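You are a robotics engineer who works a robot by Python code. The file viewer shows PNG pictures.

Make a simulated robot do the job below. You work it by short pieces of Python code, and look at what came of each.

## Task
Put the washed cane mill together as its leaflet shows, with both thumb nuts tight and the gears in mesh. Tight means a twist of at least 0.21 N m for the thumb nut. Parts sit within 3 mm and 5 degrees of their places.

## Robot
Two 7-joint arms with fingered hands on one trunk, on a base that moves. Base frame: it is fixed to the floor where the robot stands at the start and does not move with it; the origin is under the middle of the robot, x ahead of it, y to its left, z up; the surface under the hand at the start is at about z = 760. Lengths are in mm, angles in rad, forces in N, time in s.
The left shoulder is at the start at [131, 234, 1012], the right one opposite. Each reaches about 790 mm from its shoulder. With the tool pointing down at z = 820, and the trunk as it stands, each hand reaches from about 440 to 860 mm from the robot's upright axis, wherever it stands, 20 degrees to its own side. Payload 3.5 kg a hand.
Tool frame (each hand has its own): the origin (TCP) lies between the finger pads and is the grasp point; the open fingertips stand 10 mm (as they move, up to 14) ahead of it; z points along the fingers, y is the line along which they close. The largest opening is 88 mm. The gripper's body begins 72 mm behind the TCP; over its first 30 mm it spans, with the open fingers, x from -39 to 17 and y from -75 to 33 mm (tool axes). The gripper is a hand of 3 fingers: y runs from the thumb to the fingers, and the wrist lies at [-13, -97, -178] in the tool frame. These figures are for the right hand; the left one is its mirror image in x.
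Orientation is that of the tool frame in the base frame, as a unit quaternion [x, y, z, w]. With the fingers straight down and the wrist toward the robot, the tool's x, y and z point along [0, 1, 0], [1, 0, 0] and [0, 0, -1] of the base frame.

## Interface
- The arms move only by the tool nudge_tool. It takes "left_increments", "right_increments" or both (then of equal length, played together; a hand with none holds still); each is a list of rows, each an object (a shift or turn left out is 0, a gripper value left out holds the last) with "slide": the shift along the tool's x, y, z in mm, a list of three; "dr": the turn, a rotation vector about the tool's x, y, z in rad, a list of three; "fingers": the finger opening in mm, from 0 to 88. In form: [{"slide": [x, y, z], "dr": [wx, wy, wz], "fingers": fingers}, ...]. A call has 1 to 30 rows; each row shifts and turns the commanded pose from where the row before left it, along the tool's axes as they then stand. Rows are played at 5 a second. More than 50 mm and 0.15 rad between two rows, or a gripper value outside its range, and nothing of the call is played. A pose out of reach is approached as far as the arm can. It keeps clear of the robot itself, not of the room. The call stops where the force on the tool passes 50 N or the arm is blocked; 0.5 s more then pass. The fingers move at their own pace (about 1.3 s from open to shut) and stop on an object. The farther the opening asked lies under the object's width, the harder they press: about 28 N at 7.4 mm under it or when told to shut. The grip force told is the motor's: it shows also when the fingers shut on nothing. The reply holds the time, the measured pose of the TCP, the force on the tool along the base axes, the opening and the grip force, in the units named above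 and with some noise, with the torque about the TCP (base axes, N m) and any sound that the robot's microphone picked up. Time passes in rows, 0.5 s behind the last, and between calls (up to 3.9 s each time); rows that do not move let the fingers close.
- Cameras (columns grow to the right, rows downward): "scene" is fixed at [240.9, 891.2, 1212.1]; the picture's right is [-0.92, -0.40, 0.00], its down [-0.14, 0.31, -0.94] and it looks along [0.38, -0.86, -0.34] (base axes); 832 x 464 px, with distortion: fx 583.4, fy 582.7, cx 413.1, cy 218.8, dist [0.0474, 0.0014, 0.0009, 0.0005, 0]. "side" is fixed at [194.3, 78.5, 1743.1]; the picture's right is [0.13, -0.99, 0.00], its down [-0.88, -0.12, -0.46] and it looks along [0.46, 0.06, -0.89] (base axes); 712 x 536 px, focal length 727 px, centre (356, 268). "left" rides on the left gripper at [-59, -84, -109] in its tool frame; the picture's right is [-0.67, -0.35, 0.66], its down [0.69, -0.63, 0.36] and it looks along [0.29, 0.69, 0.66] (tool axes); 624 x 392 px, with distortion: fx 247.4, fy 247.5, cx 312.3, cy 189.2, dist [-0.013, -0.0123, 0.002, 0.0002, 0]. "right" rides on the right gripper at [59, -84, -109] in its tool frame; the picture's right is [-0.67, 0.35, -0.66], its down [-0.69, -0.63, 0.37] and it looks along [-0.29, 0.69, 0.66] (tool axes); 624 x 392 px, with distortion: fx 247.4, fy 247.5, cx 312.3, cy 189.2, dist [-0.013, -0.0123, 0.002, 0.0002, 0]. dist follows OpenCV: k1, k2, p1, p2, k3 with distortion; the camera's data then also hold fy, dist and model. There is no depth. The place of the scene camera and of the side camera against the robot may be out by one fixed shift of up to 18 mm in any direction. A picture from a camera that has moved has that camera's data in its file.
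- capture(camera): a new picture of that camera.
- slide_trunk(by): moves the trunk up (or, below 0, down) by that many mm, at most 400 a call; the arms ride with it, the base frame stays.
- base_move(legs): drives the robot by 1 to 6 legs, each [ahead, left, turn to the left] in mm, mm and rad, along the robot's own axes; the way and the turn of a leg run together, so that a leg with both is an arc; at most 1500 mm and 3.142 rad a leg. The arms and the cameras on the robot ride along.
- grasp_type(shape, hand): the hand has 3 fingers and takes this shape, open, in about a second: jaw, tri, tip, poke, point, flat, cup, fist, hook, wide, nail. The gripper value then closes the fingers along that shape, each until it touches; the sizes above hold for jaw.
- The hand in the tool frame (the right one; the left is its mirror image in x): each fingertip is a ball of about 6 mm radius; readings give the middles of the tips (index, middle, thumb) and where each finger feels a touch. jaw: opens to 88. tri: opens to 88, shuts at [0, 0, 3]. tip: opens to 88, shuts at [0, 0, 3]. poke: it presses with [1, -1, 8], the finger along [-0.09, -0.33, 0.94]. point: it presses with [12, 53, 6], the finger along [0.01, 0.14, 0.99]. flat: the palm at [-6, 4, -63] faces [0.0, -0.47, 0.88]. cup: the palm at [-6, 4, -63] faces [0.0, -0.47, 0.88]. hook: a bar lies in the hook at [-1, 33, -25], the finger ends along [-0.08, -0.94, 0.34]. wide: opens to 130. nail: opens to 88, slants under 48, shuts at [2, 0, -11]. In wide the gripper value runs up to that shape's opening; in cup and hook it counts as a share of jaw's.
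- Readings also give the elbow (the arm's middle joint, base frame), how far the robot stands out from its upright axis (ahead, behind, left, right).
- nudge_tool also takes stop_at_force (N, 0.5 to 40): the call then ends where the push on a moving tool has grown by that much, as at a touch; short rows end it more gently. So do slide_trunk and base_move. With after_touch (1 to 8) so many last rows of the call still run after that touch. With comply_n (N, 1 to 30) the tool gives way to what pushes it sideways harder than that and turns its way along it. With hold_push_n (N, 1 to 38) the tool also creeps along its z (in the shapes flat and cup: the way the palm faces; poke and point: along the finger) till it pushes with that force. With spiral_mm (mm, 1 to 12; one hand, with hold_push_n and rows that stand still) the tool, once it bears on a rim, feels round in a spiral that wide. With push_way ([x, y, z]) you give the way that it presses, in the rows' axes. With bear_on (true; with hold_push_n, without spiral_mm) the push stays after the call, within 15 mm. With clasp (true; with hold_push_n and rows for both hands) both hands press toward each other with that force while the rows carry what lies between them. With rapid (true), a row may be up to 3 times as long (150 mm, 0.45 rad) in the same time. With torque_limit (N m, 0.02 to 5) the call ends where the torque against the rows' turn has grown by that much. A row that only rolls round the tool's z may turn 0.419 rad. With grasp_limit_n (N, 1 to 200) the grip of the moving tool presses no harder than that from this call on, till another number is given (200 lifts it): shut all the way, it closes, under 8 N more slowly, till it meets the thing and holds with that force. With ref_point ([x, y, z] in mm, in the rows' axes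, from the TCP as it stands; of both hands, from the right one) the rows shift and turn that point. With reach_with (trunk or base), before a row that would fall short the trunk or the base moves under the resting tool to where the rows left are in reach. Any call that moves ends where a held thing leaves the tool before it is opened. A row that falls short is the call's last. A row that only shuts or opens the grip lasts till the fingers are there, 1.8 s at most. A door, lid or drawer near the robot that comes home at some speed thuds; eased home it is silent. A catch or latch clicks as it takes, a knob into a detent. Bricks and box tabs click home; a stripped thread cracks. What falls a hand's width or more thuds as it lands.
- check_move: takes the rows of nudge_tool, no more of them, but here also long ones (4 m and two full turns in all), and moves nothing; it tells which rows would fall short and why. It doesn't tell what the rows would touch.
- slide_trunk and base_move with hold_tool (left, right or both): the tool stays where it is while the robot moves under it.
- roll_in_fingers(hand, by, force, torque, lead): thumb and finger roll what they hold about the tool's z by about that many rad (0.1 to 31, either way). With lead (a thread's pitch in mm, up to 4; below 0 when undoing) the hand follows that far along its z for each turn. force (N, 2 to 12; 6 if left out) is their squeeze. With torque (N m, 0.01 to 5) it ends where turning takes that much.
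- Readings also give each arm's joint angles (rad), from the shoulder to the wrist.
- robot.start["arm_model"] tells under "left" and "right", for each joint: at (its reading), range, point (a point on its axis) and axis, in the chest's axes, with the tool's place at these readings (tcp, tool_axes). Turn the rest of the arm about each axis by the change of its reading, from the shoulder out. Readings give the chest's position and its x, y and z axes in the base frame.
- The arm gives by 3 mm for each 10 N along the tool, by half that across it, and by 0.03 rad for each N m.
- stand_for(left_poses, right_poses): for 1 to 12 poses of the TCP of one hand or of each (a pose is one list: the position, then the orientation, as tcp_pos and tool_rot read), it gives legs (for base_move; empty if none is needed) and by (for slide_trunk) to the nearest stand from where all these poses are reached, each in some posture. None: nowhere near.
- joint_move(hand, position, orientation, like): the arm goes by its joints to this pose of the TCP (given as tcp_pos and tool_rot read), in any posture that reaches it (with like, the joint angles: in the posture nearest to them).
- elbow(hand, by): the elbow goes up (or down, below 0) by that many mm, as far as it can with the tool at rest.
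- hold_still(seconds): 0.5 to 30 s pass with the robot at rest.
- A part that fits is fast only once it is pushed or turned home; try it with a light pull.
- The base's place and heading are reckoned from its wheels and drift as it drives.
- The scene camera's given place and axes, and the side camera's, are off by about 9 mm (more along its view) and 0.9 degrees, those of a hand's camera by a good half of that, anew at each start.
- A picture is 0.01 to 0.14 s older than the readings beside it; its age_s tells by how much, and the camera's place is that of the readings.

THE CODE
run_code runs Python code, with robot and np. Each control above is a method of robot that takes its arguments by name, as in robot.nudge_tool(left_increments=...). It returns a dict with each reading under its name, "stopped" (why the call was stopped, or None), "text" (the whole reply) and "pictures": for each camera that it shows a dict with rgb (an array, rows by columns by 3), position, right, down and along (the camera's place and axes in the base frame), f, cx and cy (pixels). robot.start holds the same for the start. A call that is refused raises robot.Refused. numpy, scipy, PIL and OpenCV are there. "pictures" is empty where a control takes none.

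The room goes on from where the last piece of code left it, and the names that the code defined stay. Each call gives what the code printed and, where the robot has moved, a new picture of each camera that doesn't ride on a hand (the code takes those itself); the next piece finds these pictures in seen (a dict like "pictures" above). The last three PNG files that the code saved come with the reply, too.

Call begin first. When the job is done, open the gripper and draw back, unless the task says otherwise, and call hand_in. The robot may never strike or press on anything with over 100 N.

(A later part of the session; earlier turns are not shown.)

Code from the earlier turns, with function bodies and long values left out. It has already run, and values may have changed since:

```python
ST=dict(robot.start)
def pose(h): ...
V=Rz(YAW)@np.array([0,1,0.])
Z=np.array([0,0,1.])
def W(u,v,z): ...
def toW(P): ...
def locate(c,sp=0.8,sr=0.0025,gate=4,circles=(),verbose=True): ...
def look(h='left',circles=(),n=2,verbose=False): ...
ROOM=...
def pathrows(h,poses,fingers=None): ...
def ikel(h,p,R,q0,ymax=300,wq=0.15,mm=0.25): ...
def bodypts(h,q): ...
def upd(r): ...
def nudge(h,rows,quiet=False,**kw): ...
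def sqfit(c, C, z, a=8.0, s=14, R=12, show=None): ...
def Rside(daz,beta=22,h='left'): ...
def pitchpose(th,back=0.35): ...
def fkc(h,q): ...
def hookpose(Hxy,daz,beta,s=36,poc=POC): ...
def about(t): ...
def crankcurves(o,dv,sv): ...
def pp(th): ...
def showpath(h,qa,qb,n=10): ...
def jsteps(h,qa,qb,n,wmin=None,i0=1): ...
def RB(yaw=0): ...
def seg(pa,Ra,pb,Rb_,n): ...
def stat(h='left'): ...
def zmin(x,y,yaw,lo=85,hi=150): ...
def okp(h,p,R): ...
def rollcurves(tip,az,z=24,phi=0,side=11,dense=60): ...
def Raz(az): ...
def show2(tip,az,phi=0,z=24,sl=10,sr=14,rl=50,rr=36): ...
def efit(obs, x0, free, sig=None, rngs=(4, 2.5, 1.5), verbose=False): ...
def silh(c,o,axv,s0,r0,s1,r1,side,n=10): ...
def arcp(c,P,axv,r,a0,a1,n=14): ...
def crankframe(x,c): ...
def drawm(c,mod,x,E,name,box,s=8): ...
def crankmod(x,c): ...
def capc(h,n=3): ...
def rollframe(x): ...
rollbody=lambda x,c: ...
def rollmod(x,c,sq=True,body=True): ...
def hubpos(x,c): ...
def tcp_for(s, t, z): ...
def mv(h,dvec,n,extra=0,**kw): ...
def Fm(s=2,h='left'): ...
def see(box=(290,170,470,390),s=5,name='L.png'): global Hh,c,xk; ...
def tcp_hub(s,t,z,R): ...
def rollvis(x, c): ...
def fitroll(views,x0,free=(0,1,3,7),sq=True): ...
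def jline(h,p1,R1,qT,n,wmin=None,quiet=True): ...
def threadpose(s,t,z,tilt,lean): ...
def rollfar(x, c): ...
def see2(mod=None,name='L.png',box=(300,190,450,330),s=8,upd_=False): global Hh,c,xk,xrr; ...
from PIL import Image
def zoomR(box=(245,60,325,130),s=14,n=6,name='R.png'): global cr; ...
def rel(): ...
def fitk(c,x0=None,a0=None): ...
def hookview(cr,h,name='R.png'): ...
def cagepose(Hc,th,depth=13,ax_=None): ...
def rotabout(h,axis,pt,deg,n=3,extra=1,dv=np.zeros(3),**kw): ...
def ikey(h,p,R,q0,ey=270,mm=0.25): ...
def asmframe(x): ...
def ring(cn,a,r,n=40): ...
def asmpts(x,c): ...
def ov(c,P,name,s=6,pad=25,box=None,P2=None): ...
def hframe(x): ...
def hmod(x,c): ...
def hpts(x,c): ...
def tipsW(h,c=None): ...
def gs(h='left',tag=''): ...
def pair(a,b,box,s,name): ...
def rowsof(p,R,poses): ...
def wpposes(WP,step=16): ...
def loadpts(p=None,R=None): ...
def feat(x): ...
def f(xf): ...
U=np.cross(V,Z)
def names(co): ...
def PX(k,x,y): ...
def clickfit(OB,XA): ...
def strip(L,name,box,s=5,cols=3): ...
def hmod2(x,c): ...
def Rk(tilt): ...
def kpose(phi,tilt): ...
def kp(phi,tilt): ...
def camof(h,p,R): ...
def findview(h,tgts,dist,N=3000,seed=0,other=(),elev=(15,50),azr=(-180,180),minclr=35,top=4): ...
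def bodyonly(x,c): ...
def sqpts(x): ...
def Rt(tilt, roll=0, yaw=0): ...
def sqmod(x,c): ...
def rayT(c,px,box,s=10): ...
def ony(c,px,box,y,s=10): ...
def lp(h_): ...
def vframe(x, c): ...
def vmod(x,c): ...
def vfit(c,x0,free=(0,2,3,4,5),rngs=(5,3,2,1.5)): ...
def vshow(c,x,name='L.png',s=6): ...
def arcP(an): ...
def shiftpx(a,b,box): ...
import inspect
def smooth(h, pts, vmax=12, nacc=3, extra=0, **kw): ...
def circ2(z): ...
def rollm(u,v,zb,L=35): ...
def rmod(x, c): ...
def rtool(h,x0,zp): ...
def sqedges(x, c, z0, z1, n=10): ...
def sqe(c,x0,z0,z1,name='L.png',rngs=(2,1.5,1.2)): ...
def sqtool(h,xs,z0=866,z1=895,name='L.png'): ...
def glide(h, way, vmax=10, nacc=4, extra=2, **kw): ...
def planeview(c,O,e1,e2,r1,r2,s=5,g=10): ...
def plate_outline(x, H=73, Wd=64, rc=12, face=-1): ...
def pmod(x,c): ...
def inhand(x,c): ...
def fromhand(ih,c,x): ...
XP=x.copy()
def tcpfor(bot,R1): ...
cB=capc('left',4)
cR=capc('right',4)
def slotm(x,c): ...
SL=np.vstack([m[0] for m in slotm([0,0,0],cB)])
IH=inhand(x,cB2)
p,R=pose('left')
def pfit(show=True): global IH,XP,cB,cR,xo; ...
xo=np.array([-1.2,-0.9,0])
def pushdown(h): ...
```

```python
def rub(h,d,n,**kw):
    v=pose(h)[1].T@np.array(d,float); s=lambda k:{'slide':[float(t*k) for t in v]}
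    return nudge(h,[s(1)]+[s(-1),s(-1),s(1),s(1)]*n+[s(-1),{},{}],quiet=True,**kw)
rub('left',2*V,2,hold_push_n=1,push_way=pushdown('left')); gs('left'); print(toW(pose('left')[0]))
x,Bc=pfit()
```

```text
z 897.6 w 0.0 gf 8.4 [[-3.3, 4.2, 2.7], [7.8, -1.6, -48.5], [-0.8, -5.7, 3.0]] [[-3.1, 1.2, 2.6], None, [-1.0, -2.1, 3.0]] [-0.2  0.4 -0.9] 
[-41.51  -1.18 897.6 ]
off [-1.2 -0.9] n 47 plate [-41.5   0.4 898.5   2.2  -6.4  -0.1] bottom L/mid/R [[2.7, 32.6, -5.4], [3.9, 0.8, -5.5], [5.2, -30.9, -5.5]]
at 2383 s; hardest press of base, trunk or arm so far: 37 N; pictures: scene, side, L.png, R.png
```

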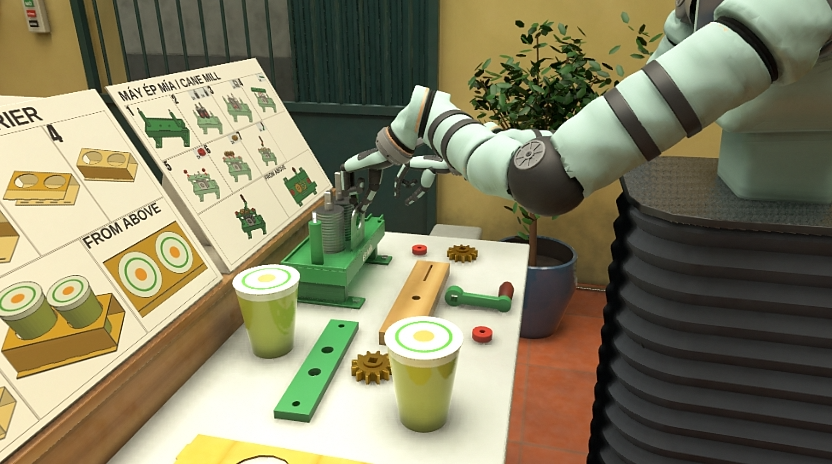

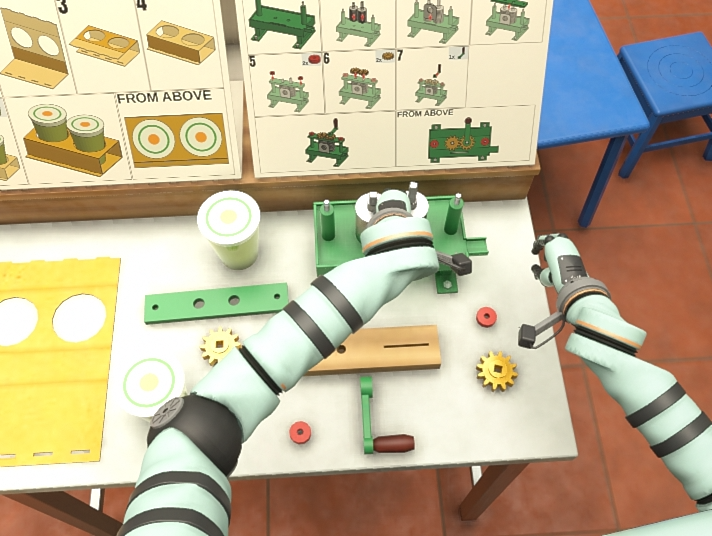

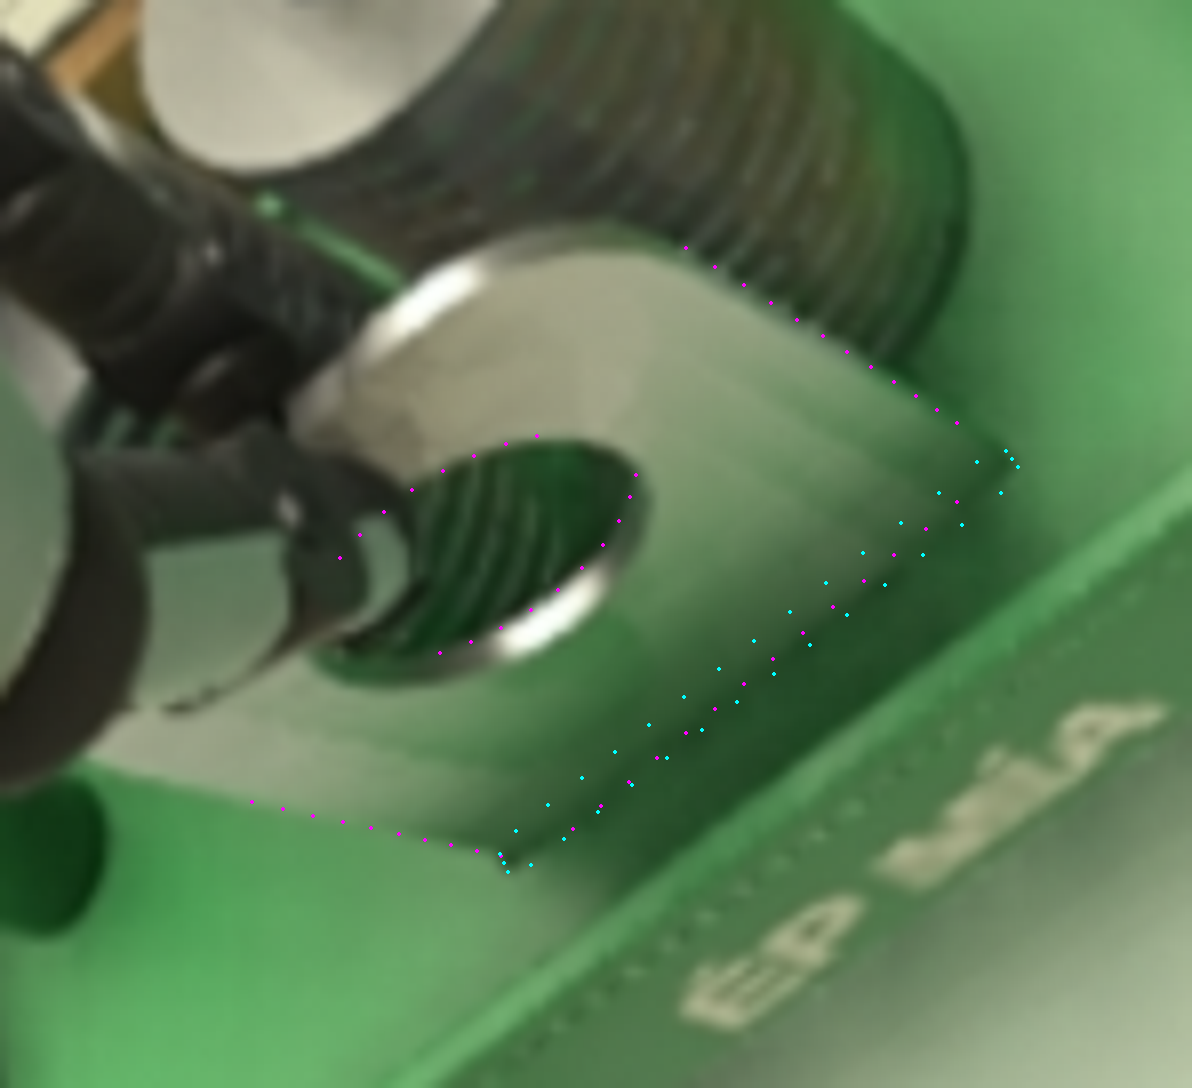

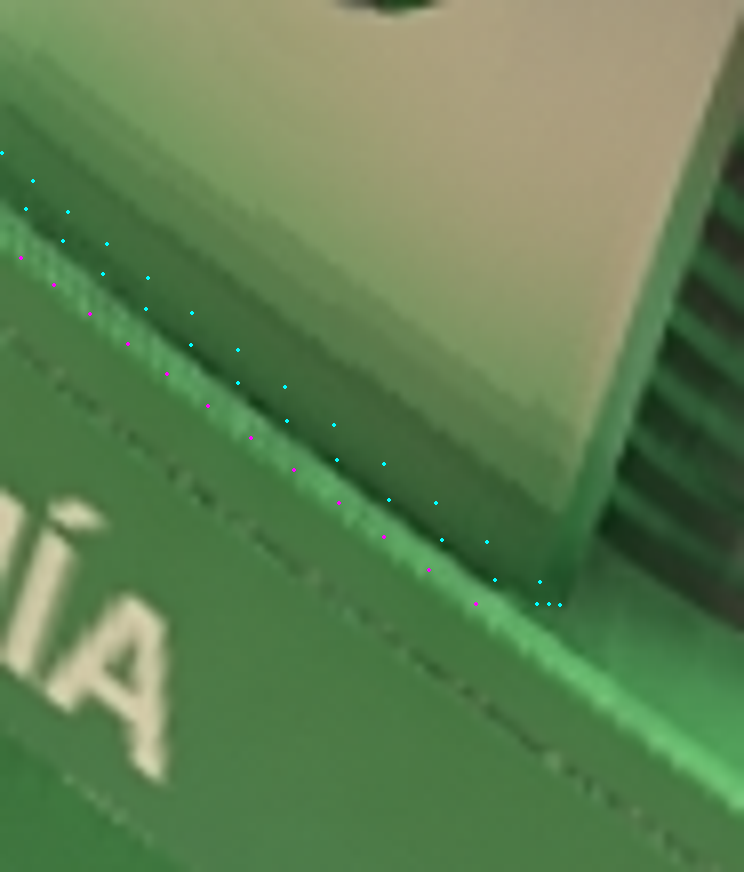

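```python
mv('left',2.5*U-1*Z,2,extra=2); gs('left')
for k in range(8):
    mv('left',-2*Z,2,extra=2); gs('left',str(k))
    F=np.array(ST['left_mean force'])
    if ST['stopped'] or F[2]>1.2 or np.linalg.norm(F[:2])>1.5: break
x,Bc=pfit()
```

```text
z 896.7 w 0.0 gf 8.2 [[-3.3, 4.2, 2.7], [7.8, -1.6, -48.5], [-0.8, -5.7, 3.0]] [[-3.2, 0.8, 3.7], None, [-1.7, -1.9, 3.1]] [-0.4 -0.2 -1.4] 
0 z 896.2 w 0.0 gf 7.6 [[-3.3, 4.2, 2.7], [7.8, -1.6, -48.5], [-0.8, -5.7, 3.0]] [[-3.1, 1.0, 3.3], None, [-2.1, -2.6, 2.6]] [ 0.  -0.5 -0.8] 
1 z 892.9 w 0.0 gf 7.6 [[-3.3, 4.2, 2.7], [7.8, -1.6, -48.5], [-0.8, -5.7, 3.0]] [[-3.4, 1.2, 3.2], None, [-2.6, -2.0, 3.0]] [-0.6  0.3 -1.4] 
2 z 891.8 w 0.0 gf 7.7 [[-3.3, 4.2, 2.7], [7.8, -1.6, -48.5], [-0.8, -5.7, 3.0]] [[-2.8, 1.1, 3.3], None, [-2.1, -1.9, 2.7]] [-0.2 -0.2 -0.2] 
3 z 889.4 w 0.0 gf 7.7 [[-3.3, 4.2, 2.7], [7.8, -1.6, -48.5], [-0.8, -5.7, 3.0]] [[-3.1, 0.2, 3.2], None, [-2.2, -1.4, 2.8]] [ 0.2 -0.4 -1.4] 
4 z 888.6 w 0.0 gf 8.0 [[-3.3, 4.5, 2.6], [7.8, -1.6, -48.5], [-1.9, -6.5, 4.2]] [[-3.4, 1.7, 2.9], None, [-1.9, -2.1, 3.3]] [-0.  -1.   1.8] 
off [-1.2 -0.9] n 34 plate [-38.2   1.3 889.2   1.6  -3.2   0.7] bottom L/mid/R [[2.2, 32.3, -15.5], [3.0, 0.5, -15.1], [3.8, -31.3, -14.7]]
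at 2389 s; hardest press of base, trunk or arm so far: 37 N; pictures: scene, side, L.png, R.png
```

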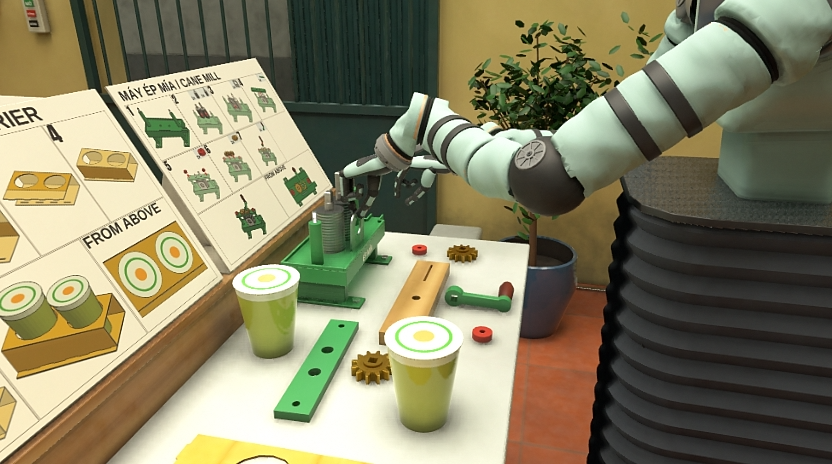

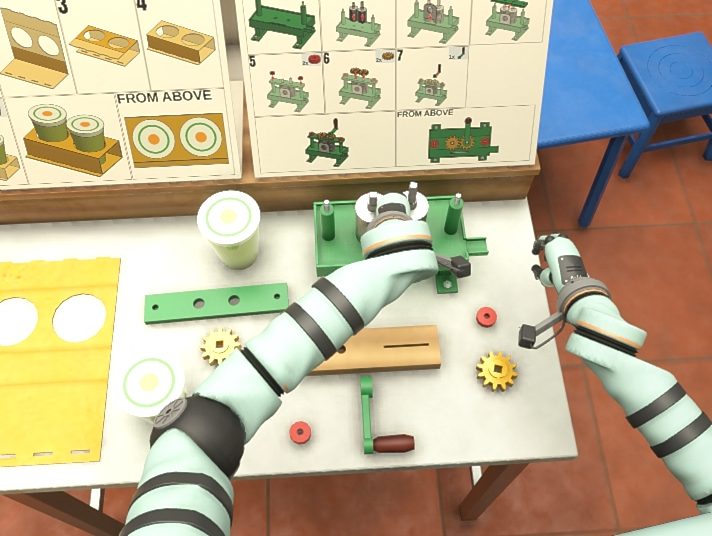

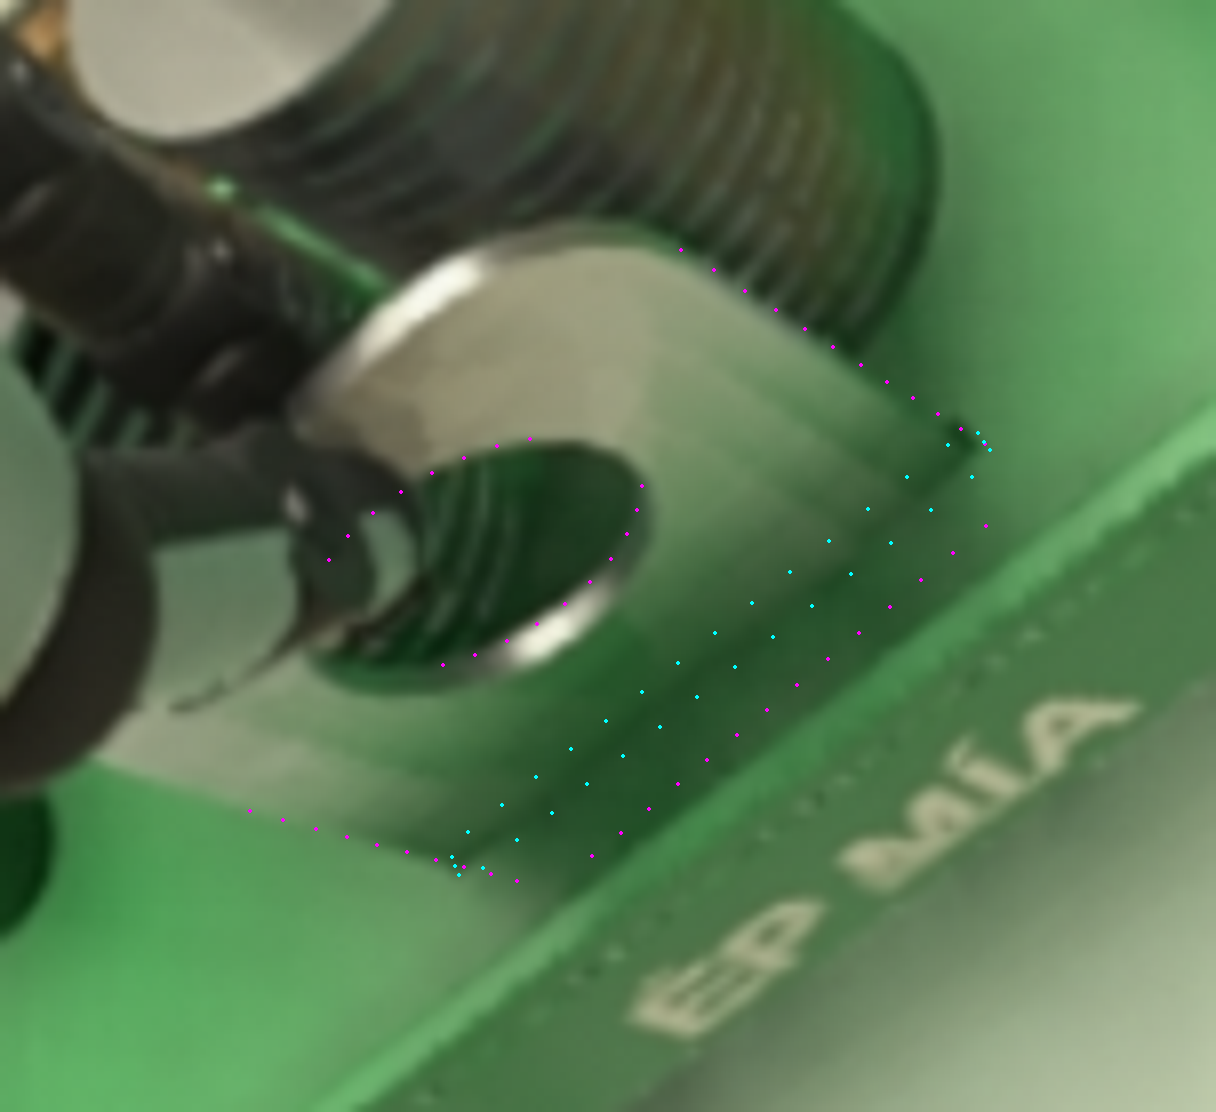

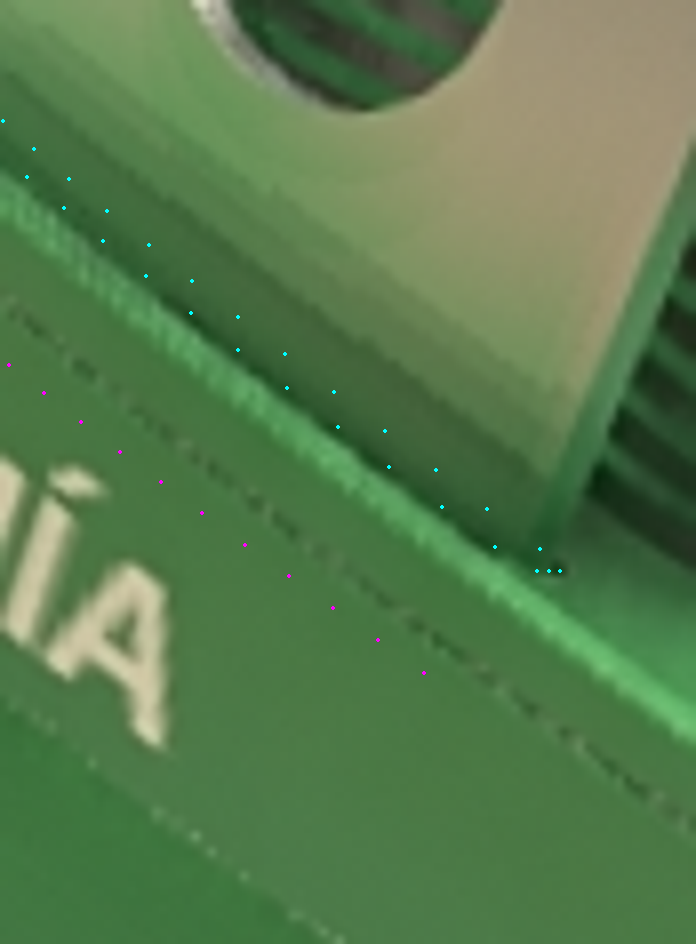

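```python
nudge('left',[{'fingers':7},{},{}],quiet=True); gs('left','open')
mv('left',20*Z-1*U,5,extra=1,stop_at_force=3); gs('left','up')
if not ST['stopped']:
    p,R=pose('left'); glide('left',[(p+10*Z-25*U,R),(W(-100,30,935),Rt(4,0,0))],vmax=12); gs('left')
cB=capc('left',4); cR=capc('right',4)
xq=np.array([-37,0,890.3,0,0,0,63.6,27.5,61.5]); ov(cB,np.vstack([m[0] for m in pmod(xq,cB)]),'L.png',7,pad=45); ov(cR,np.vstack([m[0] for m in pmod(xq,cR)]),'R.png',6,pad=45)
ROOM.pop('plate'); ROOM['plateM']=((-40,-33,830),(-34,33,891))
```

```text
open z 886.9 w 5.3 gf 0.2 [[-1.4, 9.6, 4.1], [8.0, -2.4, -40.5], [-1.4, -9.7, 3.8]] None [ 0.1 -0.2  0.8] 
up z 906.7 w 5.1 gf 0.1 [[-1.4, 9.6, 4.1], [7.7, -3.2, -40.3], [-1.4, -9.7, 3.8]] None [ 0.1 -0.2  0.8] 
 z 935.7 w 5.1 gf 0.1 [[-1.4, 9.6, 4.1], [7.7, -3.2, -40.3], [-1.4, -9.7, 3.8]] None [ 0.2 -0.   0.1]
at 2394 s; hardest press of base, trunk or arm so far: 37 N; pictures: scene, side, L.png, R.png
```

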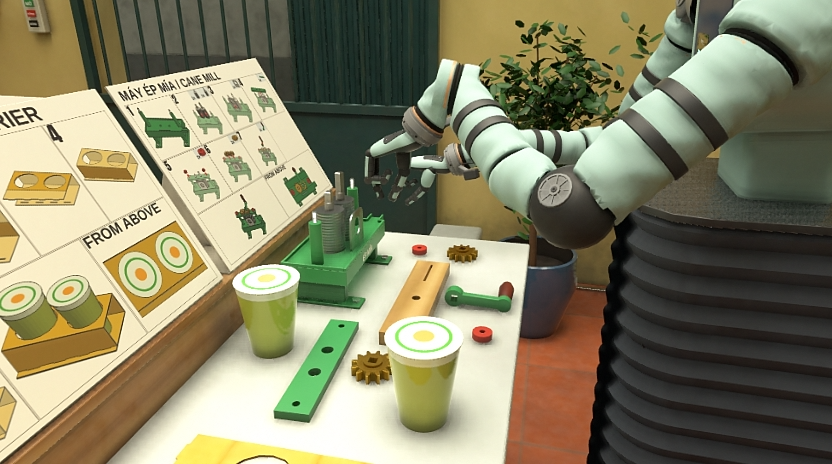

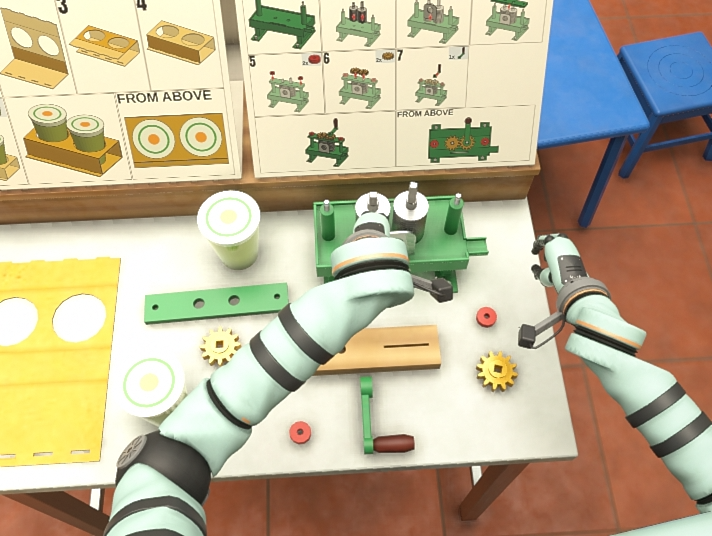

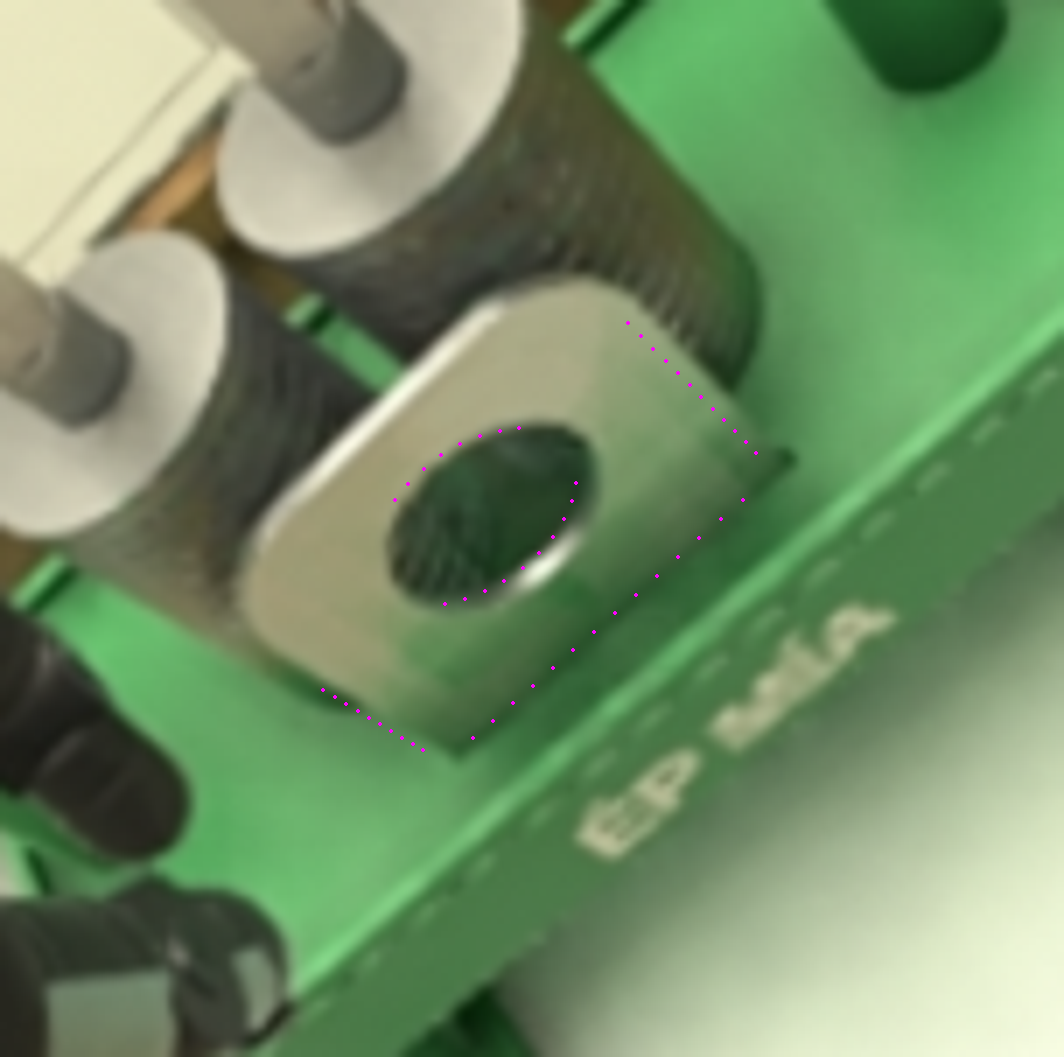

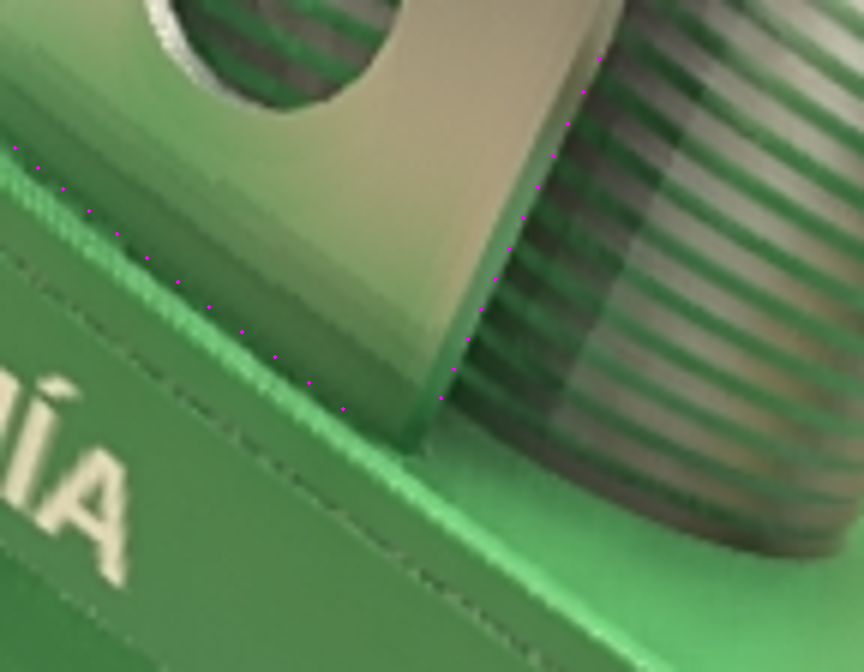

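```python
for xy in [(602.5,435.7),(616.4,373.1),(627.9,322.5),(642.2,260.2)]: print(toW(np.r_[xy,771]).round(1))
R0=Rt(0,0,0)
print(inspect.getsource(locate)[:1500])
glide('left',[(W(-95,150,945),Rt(2,0,0)),(W(-70,300,940),R0)],vmax=25); stat('left')
upd(robot.grasp_type(shape='jaw',hand='left')); nudge('left',[{'fingers':50},{},{}],quiet=True); gs('left')
c=look('left',n=4); cJ=c; print(toW(c['tv'][0]),toW(pose('left')[0]))
Image.fromarray(planeview(c,W(0,0,771),-V,-U,(-430,-130),(-60,200),4,20)).save('A.png')
cS=capc('scene',10); p,R=pose('left'); Image.fromarray(planeview(cS,p,R[:,1],R[:,2],(-70,80),(-110,20),6)).save('S.png')
```

```text
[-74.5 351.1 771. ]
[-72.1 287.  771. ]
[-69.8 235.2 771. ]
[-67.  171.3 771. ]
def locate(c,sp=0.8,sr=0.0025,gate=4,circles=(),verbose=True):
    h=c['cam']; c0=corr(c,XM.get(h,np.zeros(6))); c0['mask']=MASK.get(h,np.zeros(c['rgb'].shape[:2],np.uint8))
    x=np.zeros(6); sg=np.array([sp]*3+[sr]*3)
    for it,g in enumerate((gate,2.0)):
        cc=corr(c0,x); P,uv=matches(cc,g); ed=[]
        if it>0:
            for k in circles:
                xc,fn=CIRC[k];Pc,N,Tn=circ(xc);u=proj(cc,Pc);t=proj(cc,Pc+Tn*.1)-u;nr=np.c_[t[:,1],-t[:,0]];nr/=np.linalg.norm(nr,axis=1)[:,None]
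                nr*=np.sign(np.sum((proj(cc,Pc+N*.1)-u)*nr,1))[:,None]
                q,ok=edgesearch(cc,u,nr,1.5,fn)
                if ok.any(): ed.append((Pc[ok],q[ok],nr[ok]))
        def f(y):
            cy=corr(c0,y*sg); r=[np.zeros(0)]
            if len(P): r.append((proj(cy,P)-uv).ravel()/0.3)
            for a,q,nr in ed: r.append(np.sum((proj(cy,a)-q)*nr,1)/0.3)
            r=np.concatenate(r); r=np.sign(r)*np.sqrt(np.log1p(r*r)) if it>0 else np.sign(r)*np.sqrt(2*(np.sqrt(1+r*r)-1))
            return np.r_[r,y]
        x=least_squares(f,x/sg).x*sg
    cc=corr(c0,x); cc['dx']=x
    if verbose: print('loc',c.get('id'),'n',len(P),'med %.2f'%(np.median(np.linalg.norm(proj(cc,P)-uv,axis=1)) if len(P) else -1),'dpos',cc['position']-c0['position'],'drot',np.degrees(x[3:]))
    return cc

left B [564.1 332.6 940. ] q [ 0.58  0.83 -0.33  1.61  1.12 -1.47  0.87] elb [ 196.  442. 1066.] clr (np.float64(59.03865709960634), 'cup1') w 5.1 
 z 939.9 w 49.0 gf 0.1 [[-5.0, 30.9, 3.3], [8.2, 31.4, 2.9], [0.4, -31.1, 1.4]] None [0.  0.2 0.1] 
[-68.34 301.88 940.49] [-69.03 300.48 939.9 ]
at 2400 s; hardest press of base, trunk or arm so far: 37 N; pictures: scene, side, A.png, S.png
```

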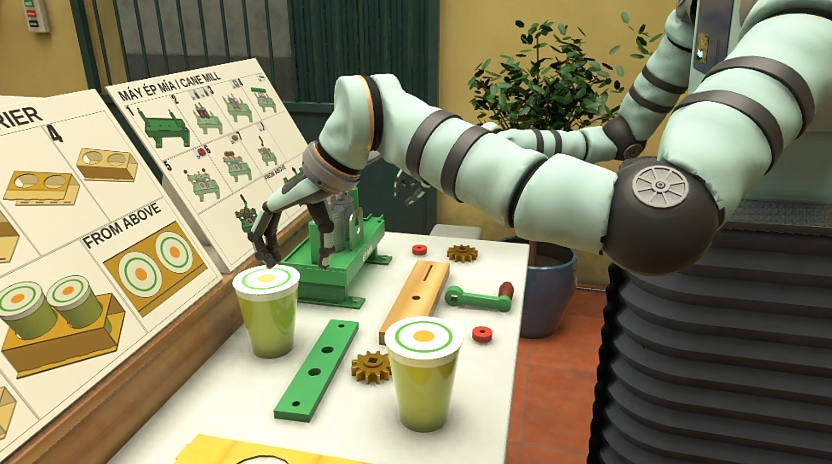

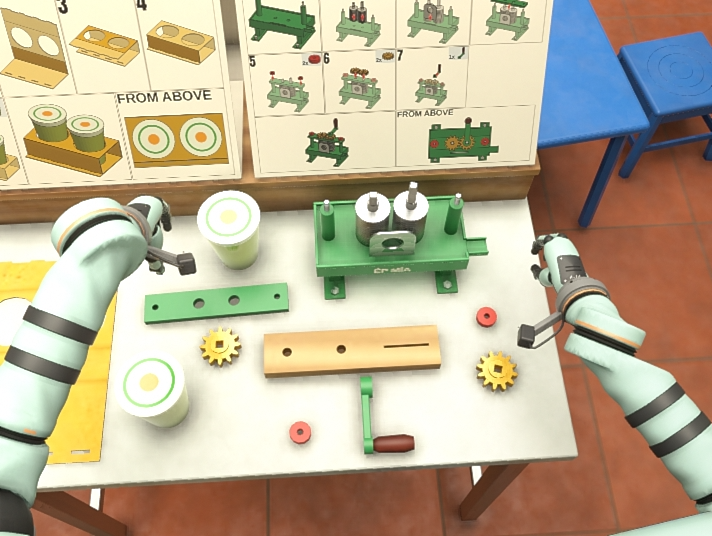

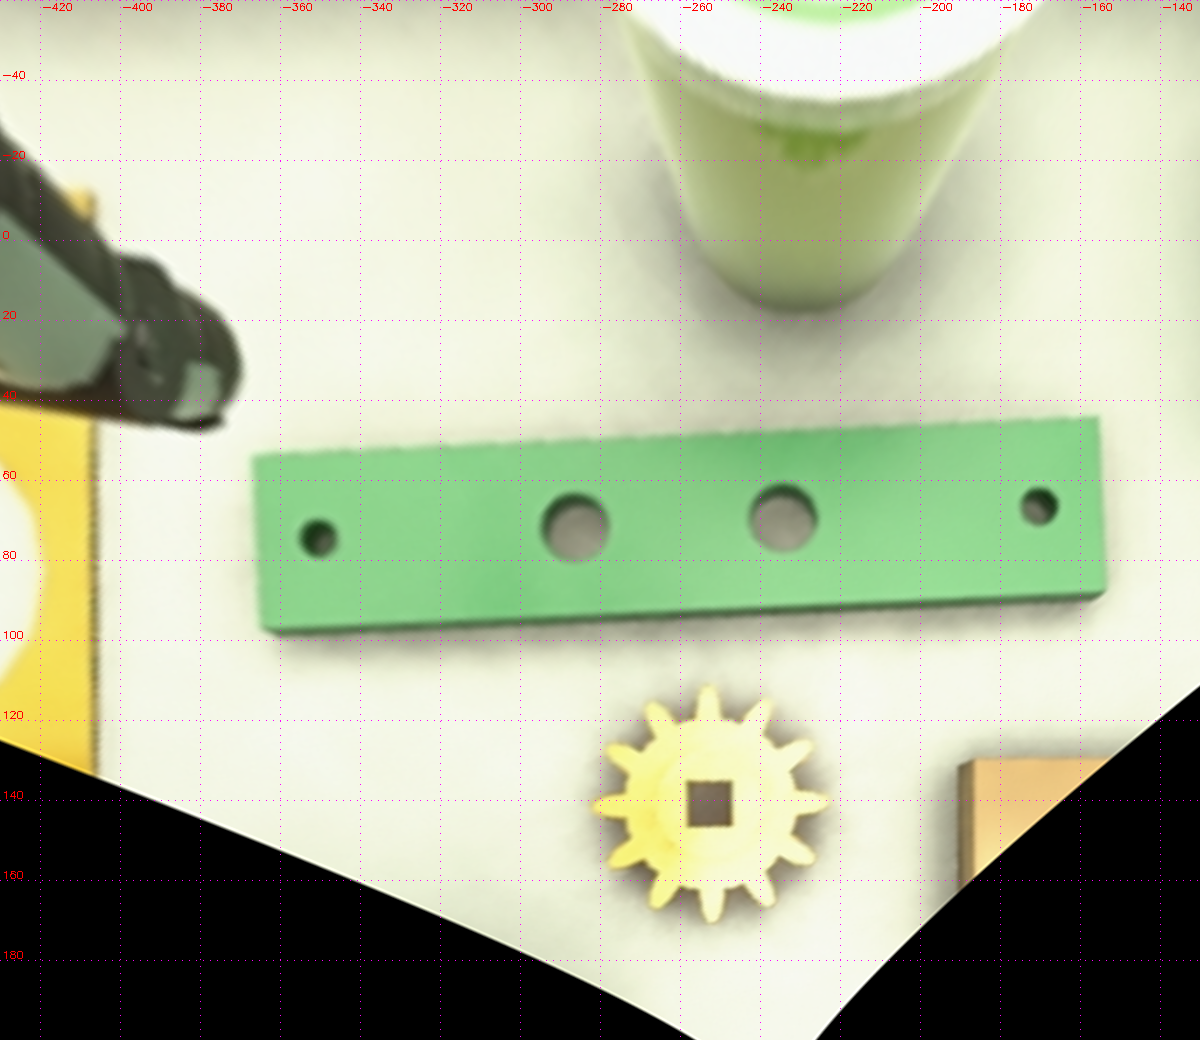

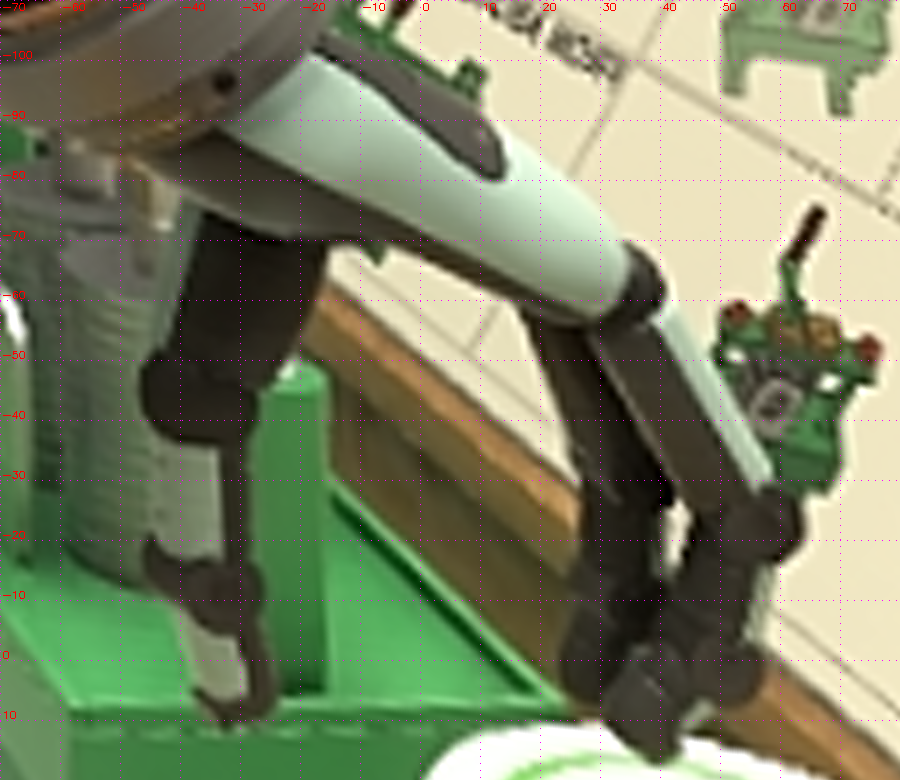

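```python
def cyl_clear(h,q,cu,cv,top,r,skip=3):
    out=[]
    for P,rr in bodypts(h,q)[skip:]:
        w=toW(P); d=np.hypot(max(np.hypot(w[0]-cu,w[1]-cv)-r,0),max(w[2]-top,0))-rr; out.append(round(d))
    return out
RB=Rt(2,0,2.4); q=np.array(ST['left_joint angles'])
for P in [W(-72,295,860),W(-72,295,772),W(-70.5,260,771),W(-80,290,785),W(-90,280,900)]:
    q,e,el=ikel('left',P,RB,q,ymax=450); print(toW(P),e,el,q.round(2),cyl_clear('left',q,-223,324,872,45))
print(robot.check_move(left_increments=pathrows('left',[(W(-72,298,860),RB),(W(-72,298,775),RB),(W(-70.5,260,771),RB)]))['text'][:200])
def holefit(c,P,r,z,sg=15):
    mod=lambda x,c:[(ring(W(x[0],x[1],z),Z,x[2],24),c['rgb'].astype(float),sg)]
    x,E=efit([(c,mod)],[P[0],P[1],r],[0,1,2],sig=[3,3,1],rngs=(2.5,1.5,1.2)); return x
for P,r in [((-74.5,350.5),4.5),((-72,286.3),8.4),((-69.5,234.3),8.4),((-66.8,170.3),4.5)]: print(holefit(cJ,P,r,771).round(2))
```

```text
[-72. 295. 860.] 0.0 [ 183.  422. 1031.] [ 0.5   0.73 -0.39  1.5   0.86 -1.22  0.83] [121, 56, 81, 78, 94, 193, 153, 122, 107, 107, 108, 431, 377, 325, 275, 228, 186]
[-72. 295. 772.] 0.0 [ 184.  396. 1010.] [ 0.49  0.63 -0.47  1.24  0.71 -0.92  0.72] [116, 45, 51, 4, 46, 175, 125, 79, 46, 32, 20, 431, 375, 320, 267, 216, 168]
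[-70.5 260.  771. ] 0.0 [ 190.  382. 1005.] [ 0.5   0.58 -0.51  1.26  0.64 -0.97  0.82] [126, 60, 65, 16, 77, 166, 116, 73, 44, 30, 24, 431, 374, 317, 262, 209, 159]
[-80. 290. 785.] 0.0 [ 176.  403. 1011.] [ 0.46  0.66 -0.47  1.33  0.71 -0.98  0.77] [109, 39, 45, 9, 48, 183, 133, 88, 56, 43, 32, 431, 376, 322, 270, 221, 176]
[-90. 280. 900.] 0.0 [ 179.  436. 1041.] [ 0.49  0.79 -0.39  1.68  0.93 -1.38  0.97] [122, 74, 104, 114, 130, 207, 172, 147, 137, 141, 147, 431, 379, 329, 281, 238, 200]
every row is in reach
left fingertips at the last pose, as now bent (base frame): [[756.0, 290.0, 770.0], [752.0, 303.0, 770.0], [695.0, 278.0, 769.0]]
[-74.56 350.44   4.61]
[-71.97 286.32   8.7 ]
[-69.57 234.4    8.64]
[-66.58 170.33   4.68]
at 2400 s; hardest press of base, trunk or arm so far: 37 N; pictures: scene, side
```

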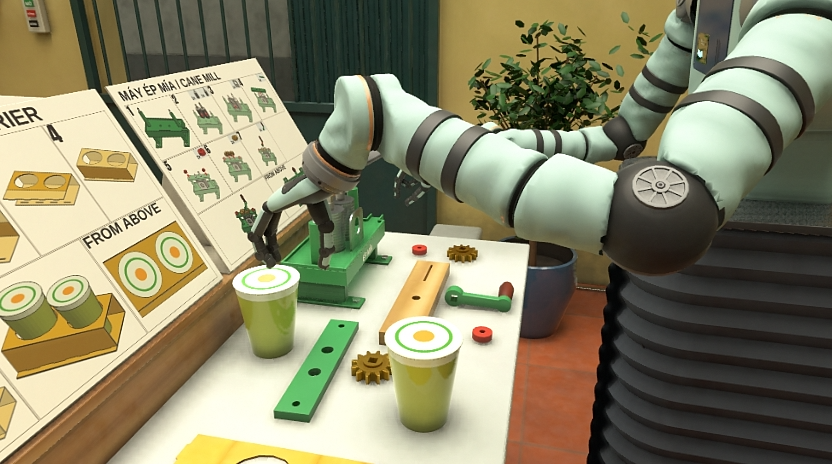

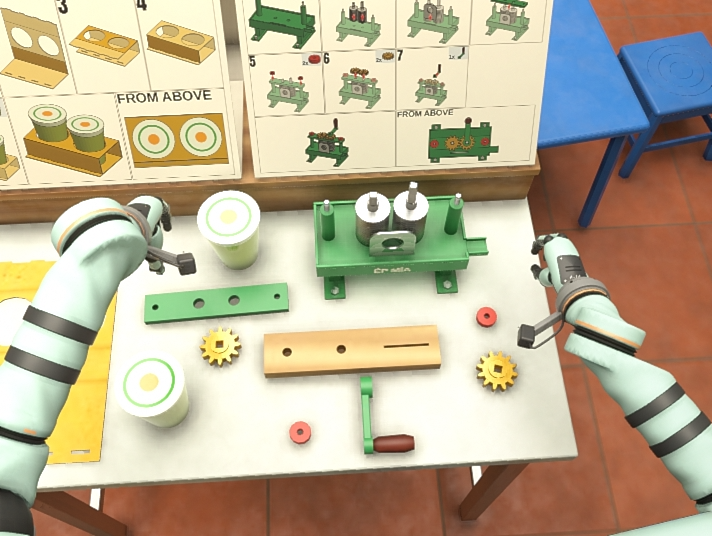

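```python
glide('left',[(W(-79,287,900),RB),(W(-79,287,830),RB)],vmax=12); gs('left'); stat('left')
glide('left',[(W(-78,286,800),RB)],vmax=6,stop_at_force=3); gs('left')
cS=capc('scene',6); Image.fromarray(cS['rgb']).crop((200,170,520,440)).resize((1280,1080),Image.BICUBIC).save('S.png')
c=look('left',n=3); print(toW(c['tv'][0])); Image.fromarray(c['rgb']).resize((1248,784),Image.BICUBIC).save('L.png')
```

```text
z 829.8 w 49.0 gf 0.2 [[-5.0, 30.9, 3.3], [8.2, 31.4, 2.9], [0.4, -31.1, 1.4]] None [ 0.6  0.3 -0.1] 
left B [552.8 319.6 829.8] q [ 0.45  0.7  -0.41  1.49  0.79 -1.16  0.83] elb [ 174.  416. 1021.] clr (np.float64(-9.505451007456218), 'cup1') w 49.0 
 z 799.9 w 49.0 gf 0.0 [[-5.0, 30.9, 3.3], [8.2, 31.4, 2.9], [0.4, -31.1, 1.4]] None [-0.2  0.   0. ] 
[-77.3  287.37 801.31]
at 2406 s; hardest press of base, trunk or arm so far: 37 N; pictures: scene, side, S.png, L.png
```

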